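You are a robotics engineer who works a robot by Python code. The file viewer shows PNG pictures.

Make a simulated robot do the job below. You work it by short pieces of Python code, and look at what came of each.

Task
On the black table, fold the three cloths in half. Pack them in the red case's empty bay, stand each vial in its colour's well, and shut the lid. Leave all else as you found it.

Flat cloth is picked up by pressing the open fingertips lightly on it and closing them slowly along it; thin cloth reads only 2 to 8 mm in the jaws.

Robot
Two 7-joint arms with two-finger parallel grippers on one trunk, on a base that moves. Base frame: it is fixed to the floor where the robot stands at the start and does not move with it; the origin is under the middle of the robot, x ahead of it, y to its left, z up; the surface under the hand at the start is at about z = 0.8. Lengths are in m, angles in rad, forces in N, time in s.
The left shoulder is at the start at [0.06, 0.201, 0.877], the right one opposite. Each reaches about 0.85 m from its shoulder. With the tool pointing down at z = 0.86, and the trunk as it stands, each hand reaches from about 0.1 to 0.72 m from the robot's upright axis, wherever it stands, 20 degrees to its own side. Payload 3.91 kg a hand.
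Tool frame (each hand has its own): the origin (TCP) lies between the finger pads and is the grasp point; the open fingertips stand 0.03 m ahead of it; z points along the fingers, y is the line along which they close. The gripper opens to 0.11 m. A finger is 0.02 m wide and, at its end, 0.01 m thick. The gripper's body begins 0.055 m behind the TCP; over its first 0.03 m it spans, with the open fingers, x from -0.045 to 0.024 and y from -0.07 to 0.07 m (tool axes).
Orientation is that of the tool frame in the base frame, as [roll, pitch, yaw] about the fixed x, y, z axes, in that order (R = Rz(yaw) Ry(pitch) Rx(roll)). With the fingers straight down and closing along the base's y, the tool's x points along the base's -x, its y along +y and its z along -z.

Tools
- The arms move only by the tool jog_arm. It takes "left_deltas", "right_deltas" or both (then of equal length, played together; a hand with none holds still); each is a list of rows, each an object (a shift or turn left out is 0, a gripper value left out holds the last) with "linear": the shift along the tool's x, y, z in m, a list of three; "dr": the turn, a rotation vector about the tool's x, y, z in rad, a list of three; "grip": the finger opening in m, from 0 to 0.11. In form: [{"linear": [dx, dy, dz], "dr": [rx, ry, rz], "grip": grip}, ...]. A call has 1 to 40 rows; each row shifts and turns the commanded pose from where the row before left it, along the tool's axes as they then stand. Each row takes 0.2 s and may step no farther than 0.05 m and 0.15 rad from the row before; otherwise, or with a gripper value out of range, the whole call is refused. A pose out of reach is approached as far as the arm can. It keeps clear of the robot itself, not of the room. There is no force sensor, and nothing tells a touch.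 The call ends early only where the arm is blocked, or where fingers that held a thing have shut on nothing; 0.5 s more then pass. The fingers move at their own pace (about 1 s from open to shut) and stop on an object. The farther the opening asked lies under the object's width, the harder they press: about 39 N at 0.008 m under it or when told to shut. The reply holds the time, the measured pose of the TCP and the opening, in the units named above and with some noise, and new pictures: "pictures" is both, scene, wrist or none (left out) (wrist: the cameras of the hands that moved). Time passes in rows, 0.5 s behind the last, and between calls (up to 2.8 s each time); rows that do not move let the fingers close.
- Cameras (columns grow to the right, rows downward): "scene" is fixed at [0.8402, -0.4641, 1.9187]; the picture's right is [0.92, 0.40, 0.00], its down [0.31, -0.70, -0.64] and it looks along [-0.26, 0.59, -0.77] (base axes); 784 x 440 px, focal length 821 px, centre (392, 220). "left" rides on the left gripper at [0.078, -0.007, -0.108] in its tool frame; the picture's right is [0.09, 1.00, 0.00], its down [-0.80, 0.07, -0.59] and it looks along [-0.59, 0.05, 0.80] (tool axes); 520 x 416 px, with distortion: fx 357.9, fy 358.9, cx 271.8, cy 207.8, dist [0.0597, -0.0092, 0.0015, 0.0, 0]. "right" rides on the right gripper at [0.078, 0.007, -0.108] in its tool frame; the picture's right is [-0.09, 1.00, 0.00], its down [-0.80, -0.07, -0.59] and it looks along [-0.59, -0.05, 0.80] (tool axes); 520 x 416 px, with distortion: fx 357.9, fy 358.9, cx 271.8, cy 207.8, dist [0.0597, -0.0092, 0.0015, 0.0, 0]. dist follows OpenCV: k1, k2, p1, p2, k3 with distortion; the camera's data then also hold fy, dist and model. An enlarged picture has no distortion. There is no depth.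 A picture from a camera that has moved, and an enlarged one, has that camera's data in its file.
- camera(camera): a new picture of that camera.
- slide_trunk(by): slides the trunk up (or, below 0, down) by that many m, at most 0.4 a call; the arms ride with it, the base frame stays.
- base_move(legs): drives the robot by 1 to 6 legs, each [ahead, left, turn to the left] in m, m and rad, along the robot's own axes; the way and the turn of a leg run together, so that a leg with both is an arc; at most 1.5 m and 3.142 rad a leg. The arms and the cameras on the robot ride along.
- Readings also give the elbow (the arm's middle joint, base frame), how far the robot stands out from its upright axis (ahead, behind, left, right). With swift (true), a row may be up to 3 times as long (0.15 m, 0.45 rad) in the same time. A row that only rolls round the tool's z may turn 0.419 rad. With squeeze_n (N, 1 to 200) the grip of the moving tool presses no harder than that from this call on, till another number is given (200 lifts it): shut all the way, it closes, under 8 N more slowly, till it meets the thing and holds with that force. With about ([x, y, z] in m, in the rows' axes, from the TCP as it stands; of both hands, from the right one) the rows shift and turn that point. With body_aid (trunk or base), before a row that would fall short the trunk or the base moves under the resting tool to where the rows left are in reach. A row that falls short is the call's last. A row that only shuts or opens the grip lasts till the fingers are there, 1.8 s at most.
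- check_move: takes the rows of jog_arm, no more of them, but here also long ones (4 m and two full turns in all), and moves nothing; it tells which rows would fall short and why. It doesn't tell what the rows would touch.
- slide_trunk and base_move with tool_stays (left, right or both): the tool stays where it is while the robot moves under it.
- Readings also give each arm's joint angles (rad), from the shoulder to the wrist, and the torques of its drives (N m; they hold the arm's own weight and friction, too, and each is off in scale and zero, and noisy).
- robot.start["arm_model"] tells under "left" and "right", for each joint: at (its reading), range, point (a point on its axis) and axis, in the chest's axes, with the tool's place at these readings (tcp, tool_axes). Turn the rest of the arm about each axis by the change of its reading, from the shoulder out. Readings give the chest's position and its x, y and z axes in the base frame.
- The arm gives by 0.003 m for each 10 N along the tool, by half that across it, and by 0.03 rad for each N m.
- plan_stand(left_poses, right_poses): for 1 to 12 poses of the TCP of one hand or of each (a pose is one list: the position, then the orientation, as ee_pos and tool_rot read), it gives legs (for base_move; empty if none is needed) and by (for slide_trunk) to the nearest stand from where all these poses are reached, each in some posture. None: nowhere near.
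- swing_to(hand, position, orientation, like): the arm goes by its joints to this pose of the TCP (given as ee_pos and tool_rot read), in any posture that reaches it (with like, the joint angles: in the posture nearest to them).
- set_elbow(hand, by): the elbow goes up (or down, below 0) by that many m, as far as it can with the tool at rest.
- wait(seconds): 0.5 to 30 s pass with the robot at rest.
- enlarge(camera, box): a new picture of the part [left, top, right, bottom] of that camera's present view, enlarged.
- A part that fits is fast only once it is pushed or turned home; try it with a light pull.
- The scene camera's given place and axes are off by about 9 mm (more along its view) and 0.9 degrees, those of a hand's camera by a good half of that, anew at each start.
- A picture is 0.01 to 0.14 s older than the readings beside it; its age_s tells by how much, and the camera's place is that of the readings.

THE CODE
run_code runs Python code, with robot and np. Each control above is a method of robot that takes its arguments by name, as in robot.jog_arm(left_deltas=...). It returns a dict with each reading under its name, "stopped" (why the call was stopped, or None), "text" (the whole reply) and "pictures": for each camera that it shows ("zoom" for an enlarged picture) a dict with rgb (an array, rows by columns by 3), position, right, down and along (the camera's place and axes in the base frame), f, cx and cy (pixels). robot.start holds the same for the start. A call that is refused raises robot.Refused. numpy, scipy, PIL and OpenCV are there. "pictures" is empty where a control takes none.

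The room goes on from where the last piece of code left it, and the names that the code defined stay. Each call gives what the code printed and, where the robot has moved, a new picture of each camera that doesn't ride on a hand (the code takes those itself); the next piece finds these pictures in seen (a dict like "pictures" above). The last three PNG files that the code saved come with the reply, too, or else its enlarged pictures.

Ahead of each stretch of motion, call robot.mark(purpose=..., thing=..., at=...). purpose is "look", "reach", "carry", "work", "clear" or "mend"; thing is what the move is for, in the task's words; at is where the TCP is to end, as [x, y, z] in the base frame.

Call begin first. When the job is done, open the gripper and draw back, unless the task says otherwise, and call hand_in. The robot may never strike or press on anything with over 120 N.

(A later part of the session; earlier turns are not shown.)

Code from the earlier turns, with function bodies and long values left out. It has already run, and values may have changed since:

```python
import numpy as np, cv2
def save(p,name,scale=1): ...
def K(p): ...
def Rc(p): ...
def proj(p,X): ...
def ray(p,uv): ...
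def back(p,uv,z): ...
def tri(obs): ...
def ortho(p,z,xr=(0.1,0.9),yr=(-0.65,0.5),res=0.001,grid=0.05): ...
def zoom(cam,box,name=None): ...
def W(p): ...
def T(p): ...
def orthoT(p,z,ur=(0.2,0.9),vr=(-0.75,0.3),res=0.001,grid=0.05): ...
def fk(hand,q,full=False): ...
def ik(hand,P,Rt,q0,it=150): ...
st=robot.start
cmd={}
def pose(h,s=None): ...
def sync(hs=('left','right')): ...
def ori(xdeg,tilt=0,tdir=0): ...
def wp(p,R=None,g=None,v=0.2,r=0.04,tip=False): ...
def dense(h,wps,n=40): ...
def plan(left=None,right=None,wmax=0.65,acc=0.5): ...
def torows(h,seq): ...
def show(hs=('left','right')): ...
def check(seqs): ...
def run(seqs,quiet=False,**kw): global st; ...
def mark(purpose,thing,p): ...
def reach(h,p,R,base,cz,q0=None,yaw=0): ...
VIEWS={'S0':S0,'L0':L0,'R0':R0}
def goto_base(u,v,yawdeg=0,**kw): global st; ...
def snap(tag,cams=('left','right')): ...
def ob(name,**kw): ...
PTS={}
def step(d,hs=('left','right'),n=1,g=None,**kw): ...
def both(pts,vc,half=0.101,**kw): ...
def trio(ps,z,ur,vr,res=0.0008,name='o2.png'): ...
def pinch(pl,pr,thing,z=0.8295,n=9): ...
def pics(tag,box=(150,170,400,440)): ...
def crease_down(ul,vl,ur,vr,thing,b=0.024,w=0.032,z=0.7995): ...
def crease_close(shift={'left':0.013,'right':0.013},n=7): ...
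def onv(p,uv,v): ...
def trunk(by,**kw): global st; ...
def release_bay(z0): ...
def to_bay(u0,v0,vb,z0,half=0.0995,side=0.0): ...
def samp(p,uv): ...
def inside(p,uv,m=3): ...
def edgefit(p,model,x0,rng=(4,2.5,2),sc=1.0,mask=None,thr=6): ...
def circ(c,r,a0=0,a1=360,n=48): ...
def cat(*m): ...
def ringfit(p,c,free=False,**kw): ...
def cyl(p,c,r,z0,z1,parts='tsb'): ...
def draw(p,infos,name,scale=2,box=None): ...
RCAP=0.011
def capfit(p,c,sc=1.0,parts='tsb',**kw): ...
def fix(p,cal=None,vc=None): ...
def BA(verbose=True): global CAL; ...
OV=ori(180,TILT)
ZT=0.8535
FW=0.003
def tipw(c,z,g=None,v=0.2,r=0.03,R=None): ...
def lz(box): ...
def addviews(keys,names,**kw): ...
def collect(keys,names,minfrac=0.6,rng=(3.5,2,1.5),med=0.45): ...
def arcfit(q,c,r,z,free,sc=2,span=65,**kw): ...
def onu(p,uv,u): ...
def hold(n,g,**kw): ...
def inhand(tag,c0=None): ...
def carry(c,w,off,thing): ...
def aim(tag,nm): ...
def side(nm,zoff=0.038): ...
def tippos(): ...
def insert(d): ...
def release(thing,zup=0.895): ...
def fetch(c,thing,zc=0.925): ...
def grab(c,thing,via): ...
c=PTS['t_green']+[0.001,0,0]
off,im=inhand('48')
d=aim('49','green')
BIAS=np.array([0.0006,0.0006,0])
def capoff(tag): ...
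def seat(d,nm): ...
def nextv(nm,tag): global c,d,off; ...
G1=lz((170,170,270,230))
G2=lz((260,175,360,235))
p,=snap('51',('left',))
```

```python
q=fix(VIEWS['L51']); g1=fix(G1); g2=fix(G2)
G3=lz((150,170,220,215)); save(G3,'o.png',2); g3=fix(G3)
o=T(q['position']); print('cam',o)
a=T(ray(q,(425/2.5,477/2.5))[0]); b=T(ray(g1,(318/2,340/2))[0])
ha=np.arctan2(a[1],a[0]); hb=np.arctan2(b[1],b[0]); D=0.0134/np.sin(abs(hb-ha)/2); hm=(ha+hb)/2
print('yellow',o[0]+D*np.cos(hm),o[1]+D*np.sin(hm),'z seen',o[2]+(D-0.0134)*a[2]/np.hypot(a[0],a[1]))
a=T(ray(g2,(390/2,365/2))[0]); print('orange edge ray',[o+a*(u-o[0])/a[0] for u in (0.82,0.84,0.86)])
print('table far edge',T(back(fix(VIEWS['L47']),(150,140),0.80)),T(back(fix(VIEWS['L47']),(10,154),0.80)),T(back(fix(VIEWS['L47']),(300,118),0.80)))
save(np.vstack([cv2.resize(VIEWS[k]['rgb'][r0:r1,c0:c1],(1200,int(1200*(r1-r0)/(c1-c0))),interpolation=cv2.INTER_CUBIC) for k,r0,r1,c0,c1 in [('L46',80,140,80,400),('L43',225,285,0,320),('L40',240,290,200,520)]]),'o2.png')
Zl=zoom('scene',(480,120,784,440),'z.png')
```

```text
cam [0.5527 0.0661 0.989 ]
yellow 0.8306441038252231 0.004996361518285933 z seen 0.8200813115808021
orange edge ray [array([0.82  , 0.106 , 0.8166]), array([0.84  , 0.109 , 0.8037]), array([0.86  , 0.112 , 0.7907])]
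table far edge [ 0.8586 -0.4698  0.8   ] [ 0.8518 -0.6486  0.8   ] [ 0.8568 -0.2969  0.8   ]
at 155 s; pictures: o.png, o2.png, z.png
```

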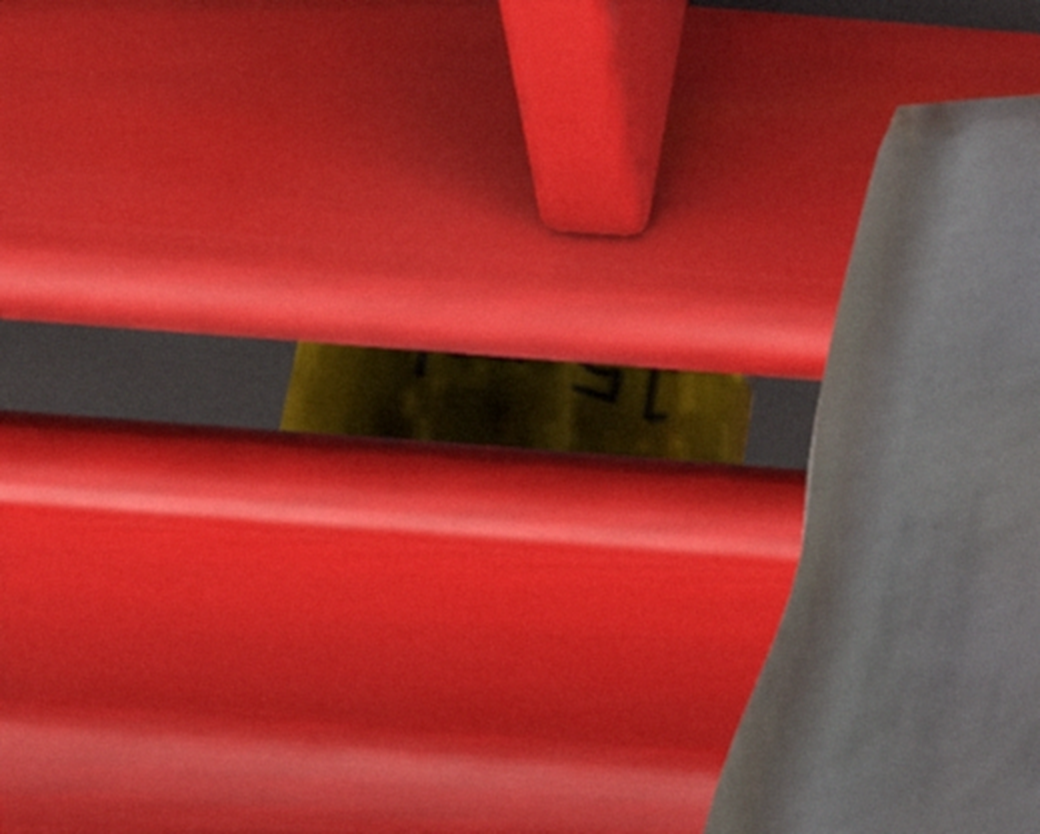

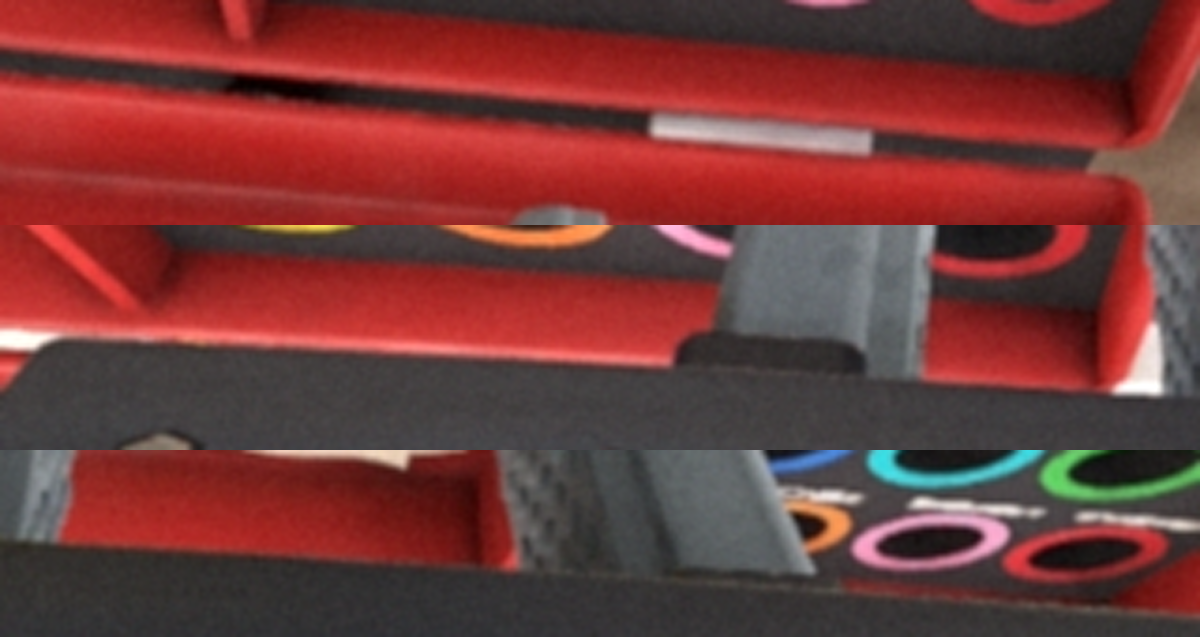

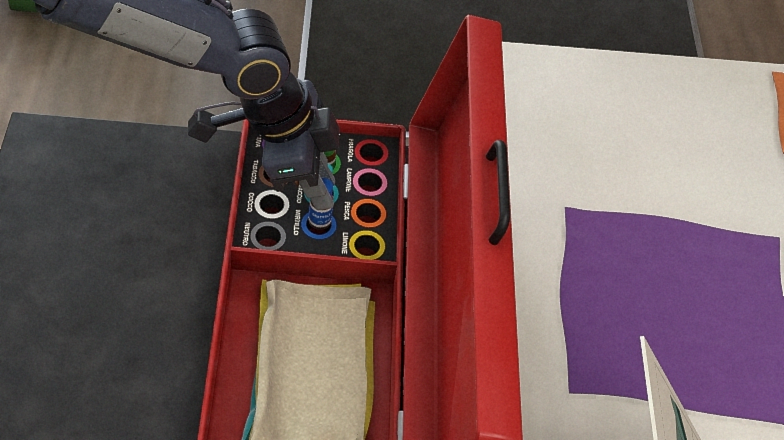

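```python
BIAS=np.array([0.0004,0.0006,0])
seat(d,'blue'); nextv('red','52')
p,=snap('52g',('left',)); save(p,'o2.png',2)
```

```text
left T [0.6628 0.0753 0.8877] err mm [-0.3 -0.3  1.4] rot [0.    0.002 0.   ] open 0.0208 q [0.545, 0.661, -0.157, 1.37, -0.059, 0.543, -0.361] tq [-4.16, -15.69, 1.73, -3.65, 0.17, -0.05, -0.05]
t 156.5 stopped None chest [ 0.0017 -0.2865  1.0558]
slip mm [0.3 0.1]
16 every row is in reach
left T [ 0.6671 -0.3893  0.8815] err mm [-0.8 -0.7  0.2] rot [-0.003  0.004  0.001] open 0.0211 q [-0.419, 1.105, -0.386, 1.148, -0.293, 0.688, 0.728] tq [-6.36, -18.38, -0.05, -6.22, -0.13, -0.19, -0.07]
t 164.1 stopped None chest [ 0.002  -0.2877  1.0561]
in hand (mm): cap [0.3 0.2] 28 mid [0.2 0.4] 40 foot [-0.1  0.7] 40
20 every row is in reach
left T [0.7211 0.1919 0.9185] err mm [ 0.1  0.8 -0.8] rot [-0.003 -0.002  0.001] open 0.0211 q [0.744, 0.885, -0.094, 0.719, 0.033, 0.951, -0.553] tq [-5.58, -21.93, 1.09, -6.41, 0.2, -0.31, 0.04]
t 168.7 stopped None chest [ 0.0022 -0.2861  1.0561]
in hand (mm): cap [0.1 0.2] 32 mid [0.  0.3] 40 foot [-0.4  0.6] 40
ring [0.7283 0.1908] [-0.4 -0.3] 70 70 foot [0.7291 0.1922 0.8444] to go (mm) [-0.8 -1.4]
at 169 s; pictures: scene, o0.png, o.png, o2.png
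```

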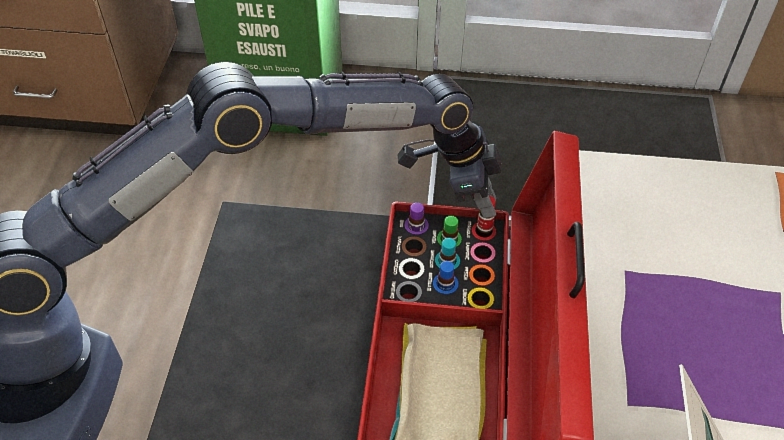

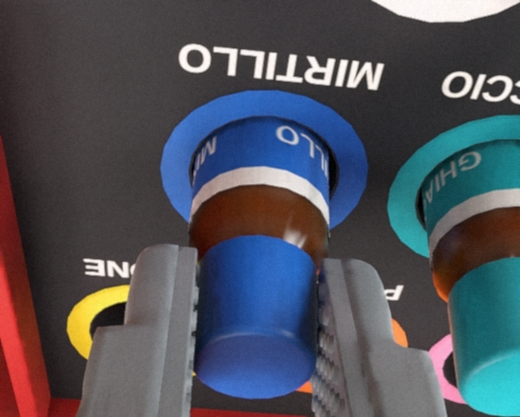

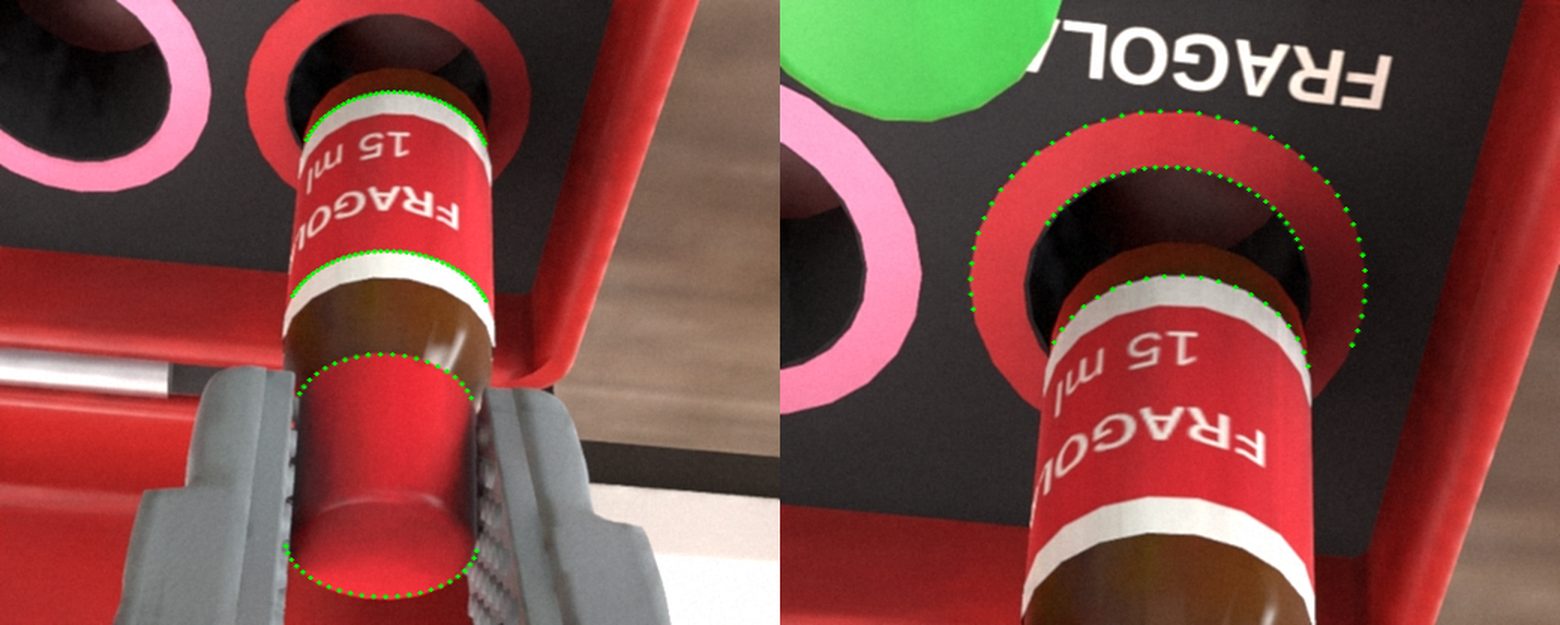

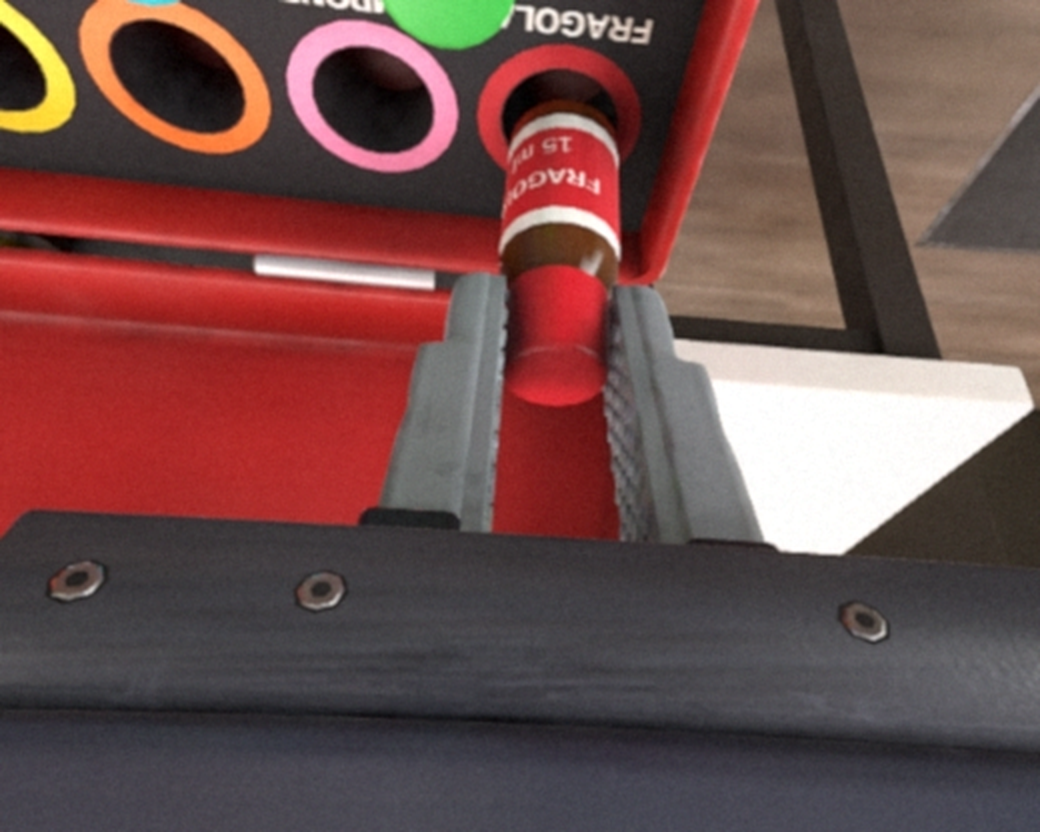

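```python
BIAS=np.array([0.0,0.0,0])
seat(d,'red'); nextv('pink','53')
p,=snap('53g',('left',)); save(p,'o2.png',2)
```

```text
left T [0.7203 0.191  0.8872] err mm [0.1 1.3 0.9] rot [-0.003 -0.003  0.001] open 0.0211 q [0.757, 0.922, -0.087, 0.749, 0.038, 0.885, -0.567] tq [-4.2, -19.16, 0.84, -5.03, 0.03, -0.37, -0.09]
t 170.0 stopped None chest [ 0.0021 -0.2862  1.0561]
slip mm [ 0.2 -0.1]
19 every row is in reach
left T [ 0.5989 -0.3855  0.8816] err mm [-0.8 -1.3  0.3] rot [ 0.003 -0.004  0.004] open 0.021 q [-0.59, 1.011, -0.487, 1.452, -0.288, 0.539, 0.833] tq [-7.05, -14.62, 0.22, -4.76, 0.08, -0.26, 0.05]
t 178.3 stopped None chest [ 0.0018 -0.2876  1.0561]
in hand (mm): cap [0.8 0.1] 36 mid [0.6 0.4] 10 foot [0.9 1.4] 14
20 every row is in reach
left T [0.719  0.1437 0.9174] err mm [-0.2  0.2 -1.9] rot [ 0.001 -0.     0.003] open 0.0209 q [0.63, 0.813, -0.166, 0.913, 0.04, 0.84, -0.485] tq [-5.7, -20.5, 1.32, -6.04, 0.22, -0.45, -0.04]
t 182.7 stopped None chest [ 0.0023 -0.2861  1.0561]
in hand (mm): cap [ 0.9 -0. ] 30 mid [0.8 0.2] 40 foot [0.3 0.6] 38
ring [0.7282 0.1448] [-0.1 -0.2] 70 70 foot [0.7275 0.1445 0.8433] to go (mm) [0.7 0.3]
at 183 s; pictures: scene, o0.png, o.png, o2.png
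```

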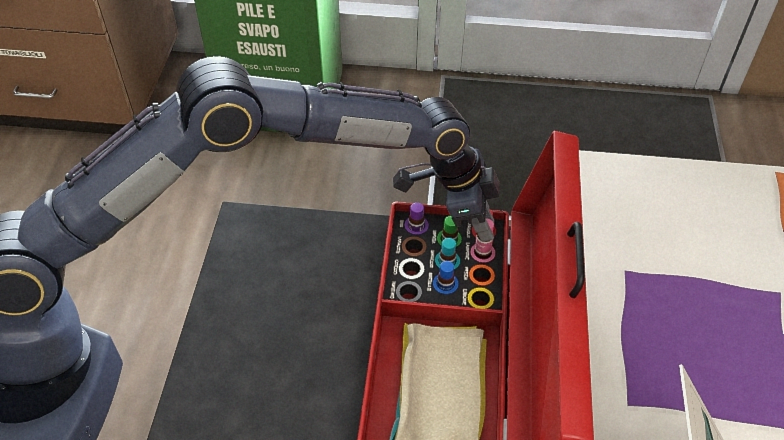

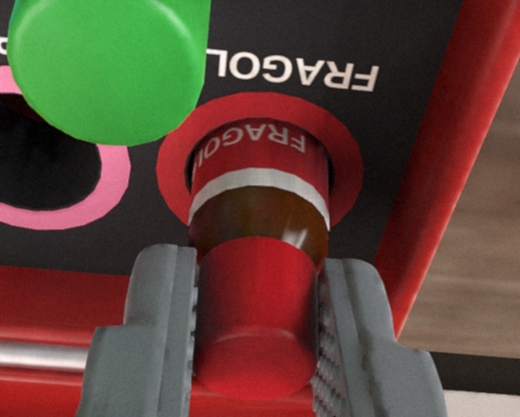

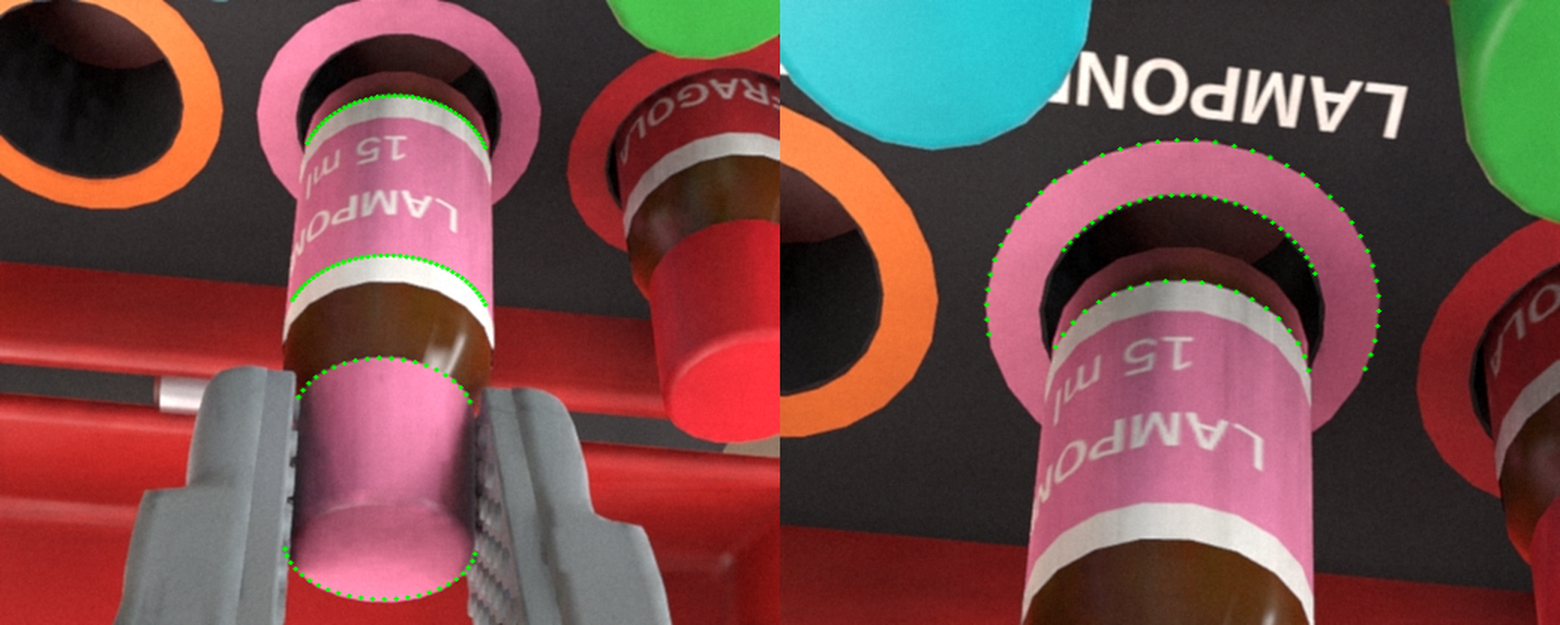

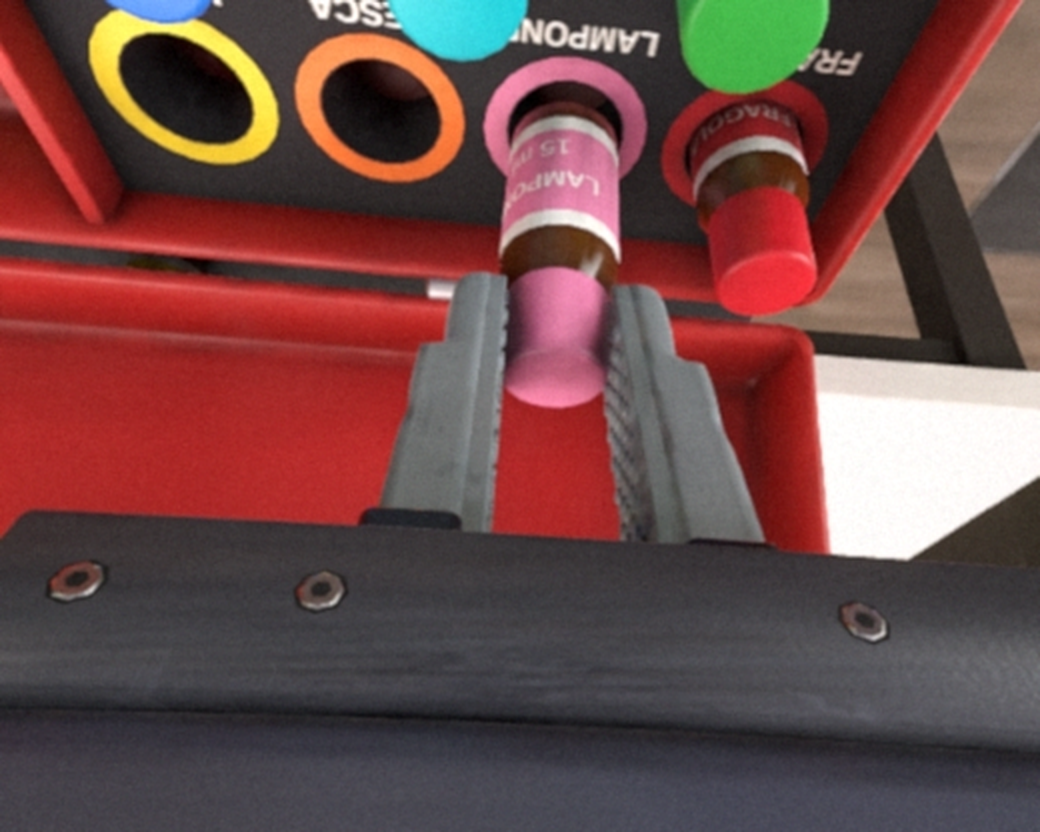

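```python
seat(np.array([0.0005,0.0003]),'pink'); nextv('brown','54')
```

```text
left T [0.7202 0.1435 0.8874] err mm [ 0.5 -0.4  1.1] rot [ 0.001 -0.005  0.003] open 0.0209 q [0.648, 0.86, -0.155, 0.922, 0.047, 0.778, -0.499] tq [-4.45, -17.84, 0.83, -4.57, 0.08, -0.07, -0.07]
t 184.1 stopped None chest [ 0.002  -0.2864  1.0562]
slip mm [0.1 0.1]
20 every row is in reach
left T [ 0.6698 -0.4622  0.8813] err mm [ 0.6  0.1 -0. ] rot [0.    0.004 0.003] open 0.021 q [-0.496, 1.274, -0.442, 0.876, -0.183, 0.843, 0.75] tq [-7.24, -20.61, -0.6, -6.19, -0.21, -0.4, -0.06]
t 192.0 stopped None chest [ 0.0021 -0.2879  1.0561]
in hand (mm): cap [-0.8  0.2] 25 mid [-1.1  0.4] 40 foot [-1.7  0.8] 40
21 every row is in reach
left T [0.6094 0.1449 0.919 ] err mm [ 1.9 -0.3 -0.3] rot [-0.001  0.004  0.002] open 0.021 q [0.656, 0.525, -0.216, 1.435, 0.133, 0.607, -0.658] tq [-4.54, -17.12, 0.88, -5.38, 0.1, -0.27, 0.0]
t 197.2 stopped None chest [ 0.0019 -0.2862  1.0561]
in hand (mm): cap [-0.9  0.1] 28 mid [-1.1  0.3] 40 foot [-1.6  0.6] 40
ring [0.614  0.1456] [-0.1 -0.4] 64 70 foot [0.6157 0.1454 0.8449] to go (mm) [-1.7  0.2]
at 197 s; pictures: scene, o0.png, o2.png, o.png
```

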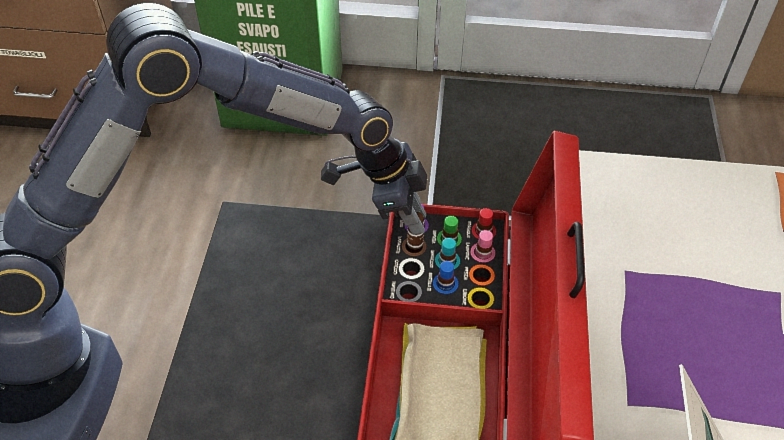

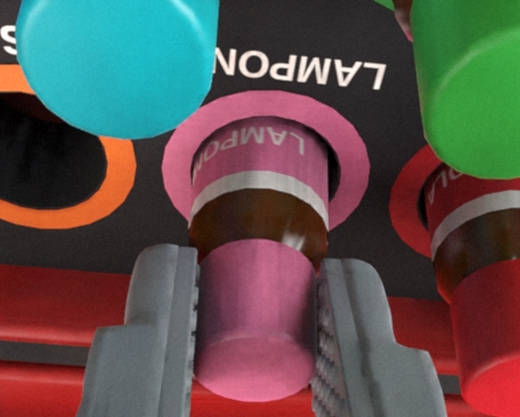

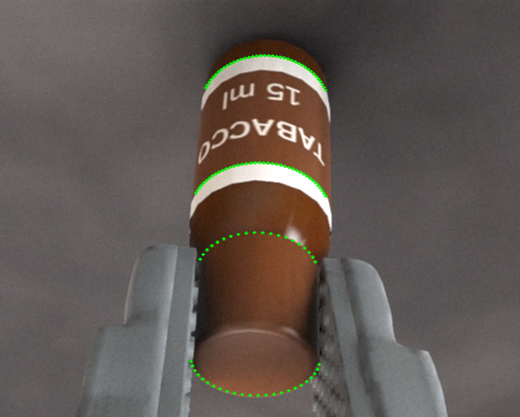

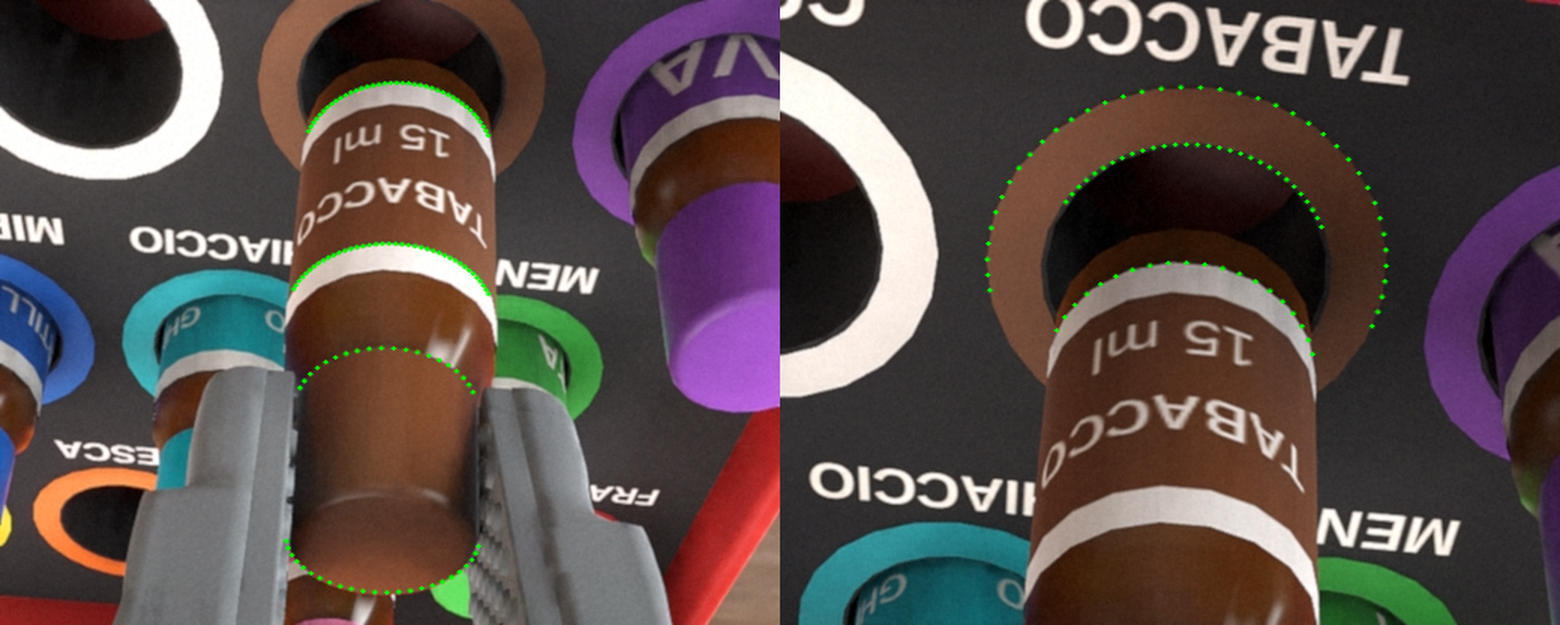

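```python
seat(np.array([-0.0013,0.0002]),'brown'); nextv('white','55')
```

```text
left T [0.6075 0.1456 0.8872] err mm [1.3 0.2 0.9] rot [-0.001  0.002  0.002] open 0.021 q [0.695, 0.579, -0.19, 1.452, 0.154, 0.536, -0.693] tq [-4.03, -15.6, 1.37, -5.27, 0.22, -0.18, -0.06]
t 198.5 stopped None chest [ 0.0018 -0.2863  1.0561]
slip mm [ 0.1 -0. ]
18 every row is in reach
left T [ 0.5517 -0.3884  0.8813] err mm [ 0.6 -0.9 -0. ] rot [-0.001 -0.002  0.002] open 0.0209 q [-0.742, 0.988, -0.588, 1.616, -0.188, 0.457, 0.836] tq [-5.18, -14.46, -1.25, -3.24, -0.08, 0.07, -0.01]
t 206.4 stopped None chest [ 0.0017 -0.2878  1.0561]
in hand (mm): cap [-0.8  0.2] 27 mid [-0.8  0.2] None foot [-1.2  0.6] 40
18 every row is in reach
left T [0.6079 0.0994 0.9181] err mm [ 1.3  0.1 -1.2] rot [-0.     0.002  0.002] open 0.0208 q [0.492, 0.501, -0.316, 1.545, 0.14, 0.536, -0.588] tq [-4.76, -15.98, 0.59, -5.17, 0.07, -0.29, 0.04]
t 211.1 stopped None chest [ 0.0019 -0.2863  1.056 ]
in hand (mm): cap [-0.9  0.2] 29 mid [-0.9  0.2] None foot [-1.2  0.5] 36
ring [0.6137 0.0997] [-0.  -0.2] 70 70 foot [0.6149 0.0998 0.844 ] to go (mm) [-1.2 -0.2]
at 211 s; pictures: scene, o0.png, o2.png, o.png
```

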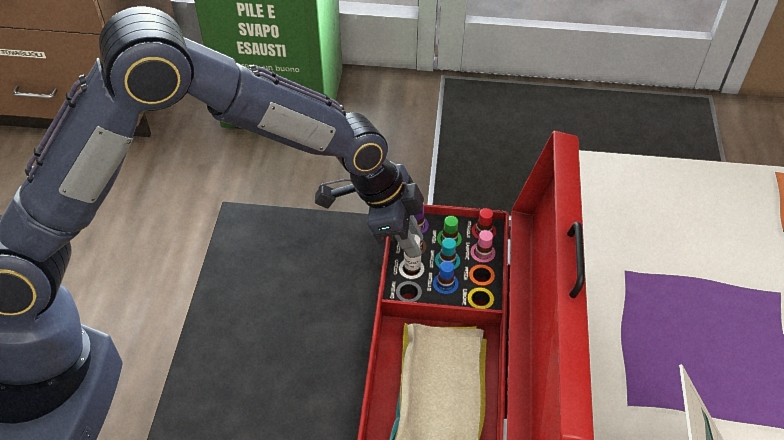

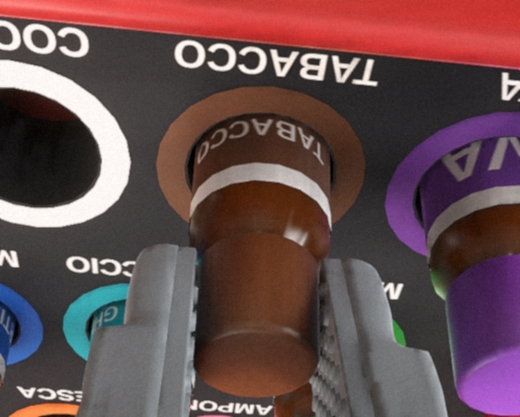

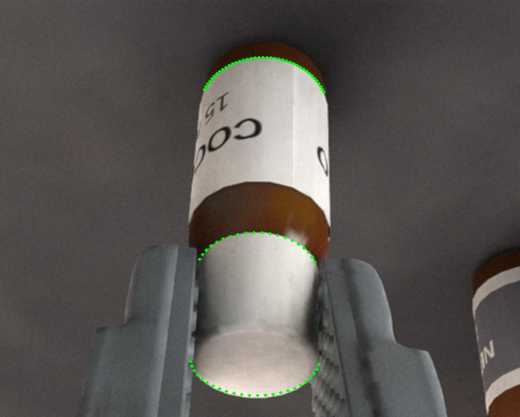

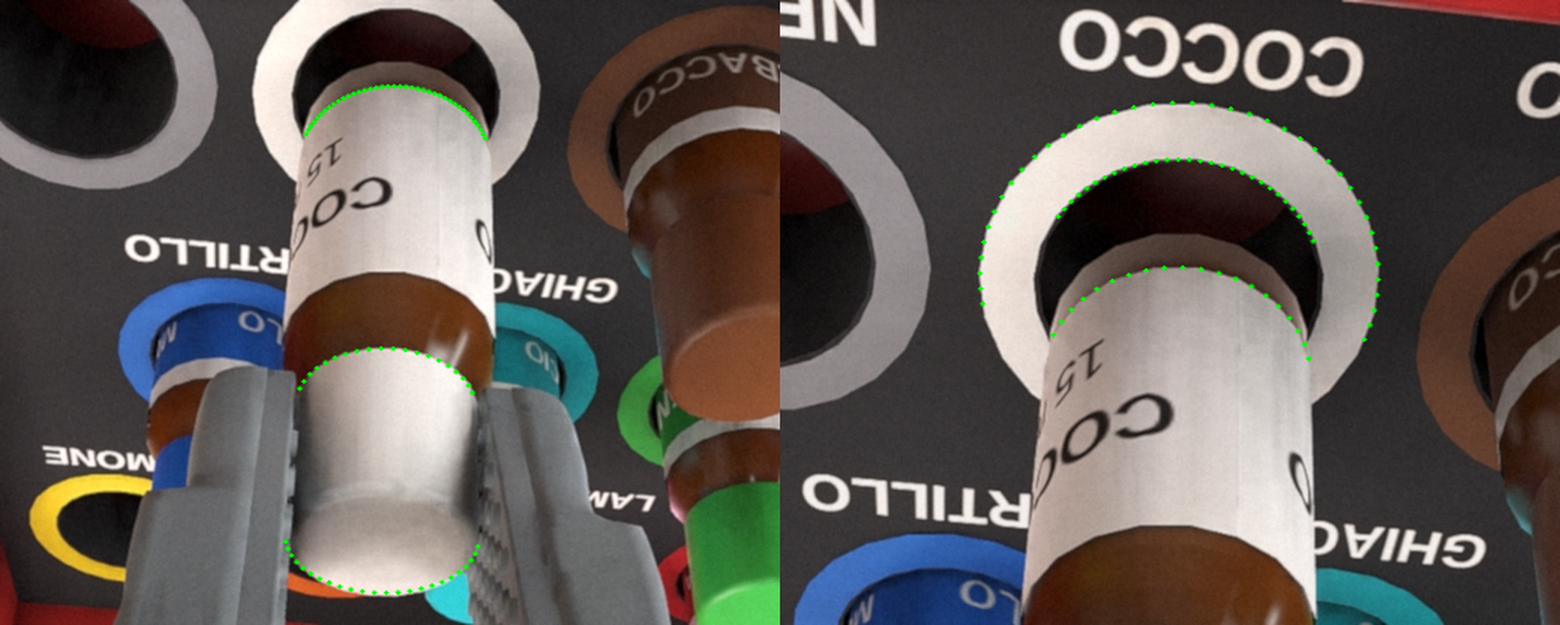

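```python
BIAS=np.array([-0.001,0.0,0])
seat(np.array([-0.001,-0.0002]),'white'); nextv('grey','56')
p,=snap('56g',('left',)); save(p,'o2.png',2)
```

```text
left T [0.6073 0.0992 0.8871] err mm [1.7 0.1 0.8] rot [-0.    -0.002  0.002] open 0.0208 q [0.539, 0.557, -0.281, 1.559, 0.168, 0.461, -0.623] tq [-3.44, -12.86, 0.69, -3.96, 0.06, -0.15, -0.05]
t 212.4 stopped None chest [ 0.0016 -0.2865  1.0562]
slip mm [0.1 0. ]
15 every row is in reach
left T [ 0.6044 -0.3134  0.8806] err mm [ 1.1 -0.9 -0.7] rot [-0.001  0.003  0.003] open 0.021 q [-0.565, 0.941, -0.625, 1.592, -0.058, 0.426, 0.527] tq [-6.21, -15.32, -1.04, -4.75, -0.08, -0.38, -0.02]
t 218.9 stopped None chest [ 0.0019 -0.2876  1.0563]
in hand (mm): cap [1.7 0.3] 23 mid [0.2 0.3] 40 foot [2.6 0.7] 40
16 every row is in reach
left T [0.603  0.0532 0.9177] err mm [ 1.5  0.1 -1.6] rot [-0.003  0.003  0.002] open 0.0209 q [0.326, 0.485, -0.408, 1.644, 0.127, 0.475, -0.492] tq [-4.35, -14.37, 1.03, -5.37, 0.22, -0.44, -0.02]
t 222.6 stopped None chest [ 0.0018 -0.2865  1.0563]
in hand (mm): cap [0.3 0.2] 24 mid [0.1 0.2] 40 foot [-0.8  0.4] 40
ring [0.6133 0.0535] [-0.  -0.3] 70 70 foot [0.6103 0.0534 0.8436] to go (mm) [3.  0.1]
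at 223 s; pictures: scene, o0.png, o.png, o2.png
```

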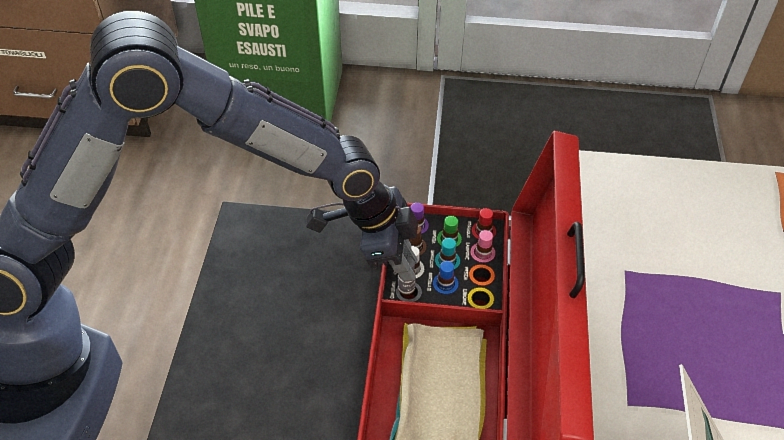

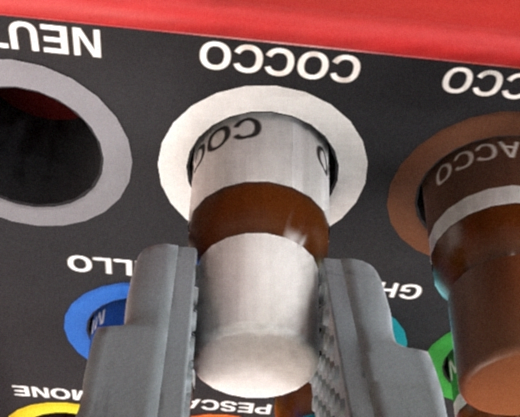

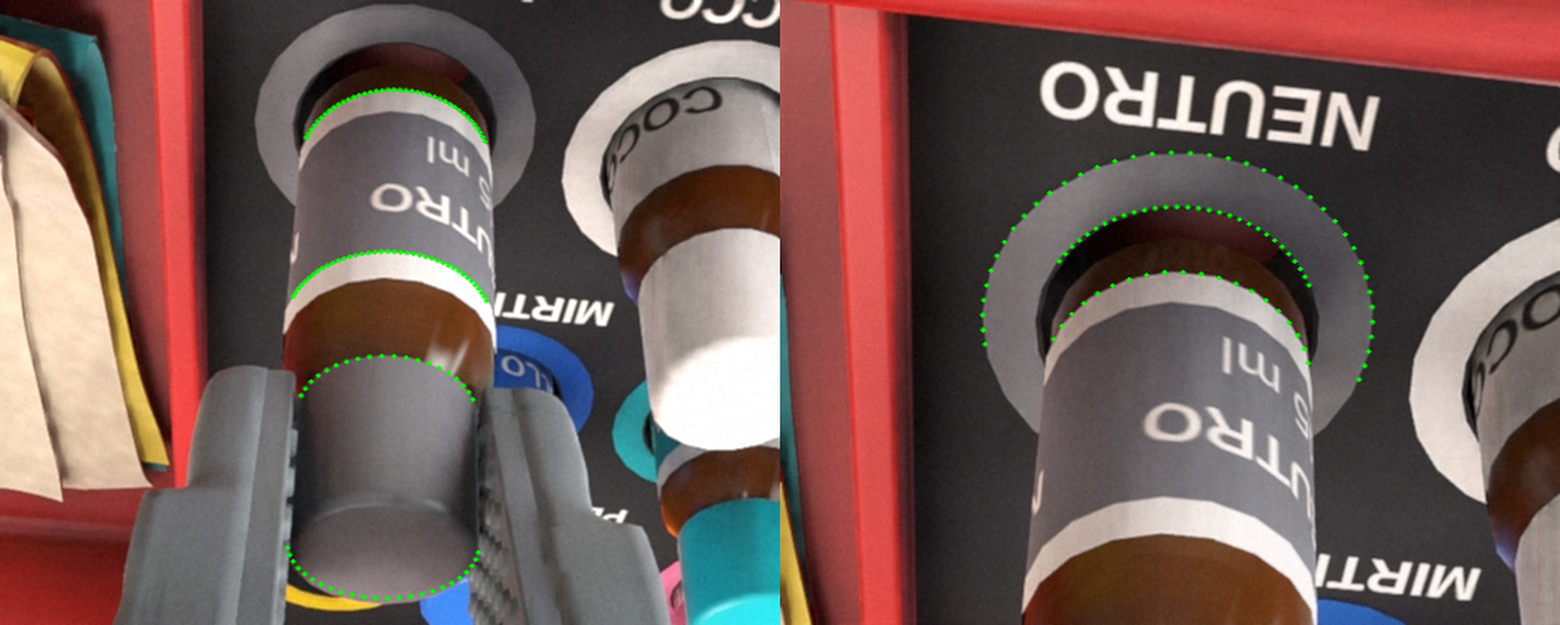

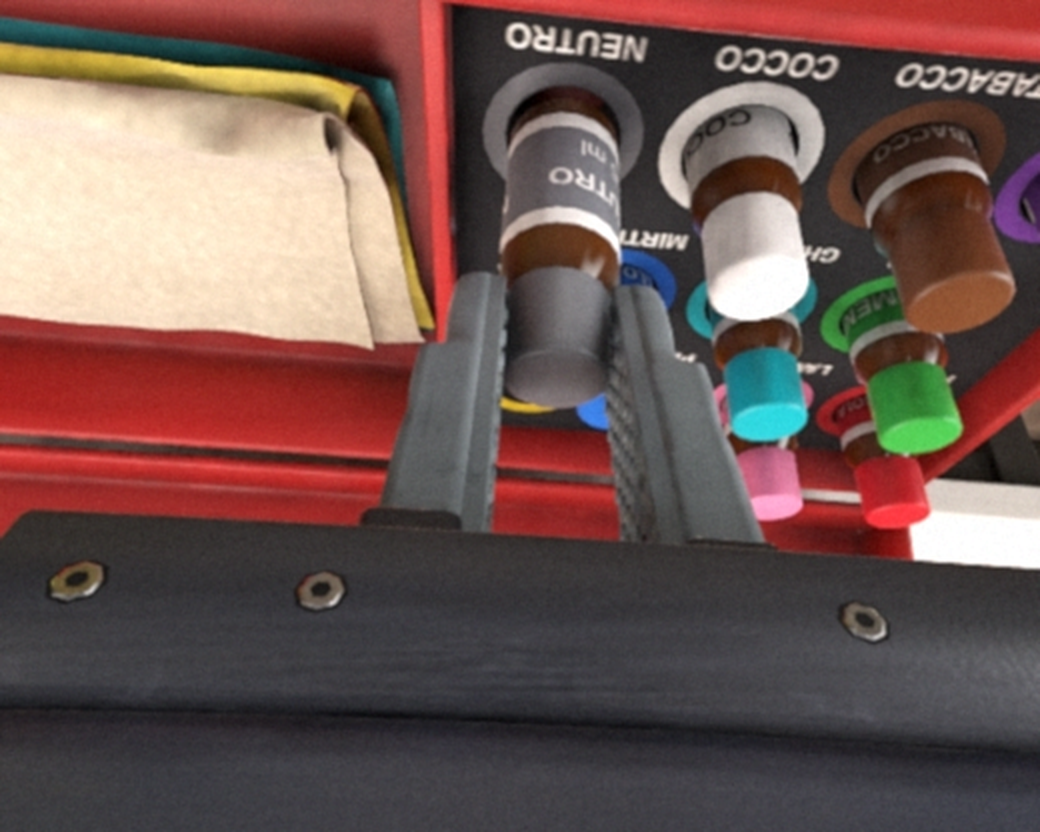

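```python
side('grey',0.0365)
seat(np.array([0.0028,0.0001]),'grey')
s,=snap('57',('scene',))
q=fix(VIEWS['S1']); q2=fix(s)
save(np.hstack([orthoT(q,0.0,(-0.6,1.6),(0.0,2.0),0.0025,0.2),orthoT(q2,0.0,(-0.6,1.6),(0.0,2.0),0.0025,0.2)]),'o.png')
print('white corner',T(tri([(fix(VIEWS['L46']),(1031/2,345/2)),(fix(VIEWS['L52g']),(1033/2,407/2))])[0]))
print('white corner low',T(tri([(fix(VIEWS['L46']),(1021/2,318/2)),(fix(VIEWS['L52g']),(1019/2,368/2)),(fix(VIEWS['L43']),(910/2,519/2))])[0]))
for z in (0.74,0.78,0.8): print(z,T(back(q,(585,151),z)),T(back(q,(783,165),z)),T(back(fix(VIEWS['L46']),(1031/2,345/2),z)),T(back(fix(VIEWS['L47']),(31,166),z)))
for z in (0.95,1.0,1.05,1.1): print('card',z,T(back(q,(682,365),z)),T(back(q,(686,439),z)),T(back(q,(721,439),z)))
```

```text
scene: ring [0.6133 0.0537] foot [0.6122 0.0544] 13 to go [ 1.1 -0.6]
left T [0.6056 0.0536 0.8861] err mm [ 1.4  0.3 -0.2] rot [-0.003  0.002  0.002] open 0.0209 q [0.386, 0.552, -0.363, 1.644, 0.159, 0.401, -0.529] tq [-4.45, -13.61, 1.17, -3.77, 0.17, -0.24, -0.07]
t 224.0 stopped None chest [ 0.0018 -0.2865  1.0563]
slip mm [-0.  0.]
white corner [0.8843 0.4306 0.7988]
white corner low [0.8902 0.4362 0.7722]
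0.74 [0.9291 0.491  0.74  ] [1.3143 0.4922 0.74  ] [0.9557 0.4986 0.74  ] [ 0.94   -0.7271  0.74  ]
0.78 [0.9198 0.4505 0.78  ] [1.2918 0.4516 0.78  ] [0.9072 0.4523 0.78  ] [ 0.8976 -0.6707  0.78  ]
0.8 [0.9152 0.4302 0.8   ] [1.2806 0.4314 0.8   ] [0.8829 0.4292 0.8   ] [ 0.8765 -0.6425  0.8   ]
card 0.95 [ 0.9885 -0.1088  0.95  ] [ 0.9804 -0.2145  0.95  ] [ 1.0237 -0.2101  0.95  ]
card 1.0 [ 0.9712 -0.1392  1.    ] [ 0.9635 -0.2394  1.    ] [ 1.0046 -0.2352  1.    ]
card 1.05 [ 0.9539 -0.1696  1.05  ] [ 0.9466 -0.2643  1.05  ] [ 0.9855 -0.2604  1.05  ]
card 1.1 [ 0.9366 -0.2001  1.1   ] [ 0.9298 -0.2892  1.1   ] [ 0.9664 -0.2855  1.1   ]
at 226 s; pictures: scene, o2.png, o0.png, o.png
```

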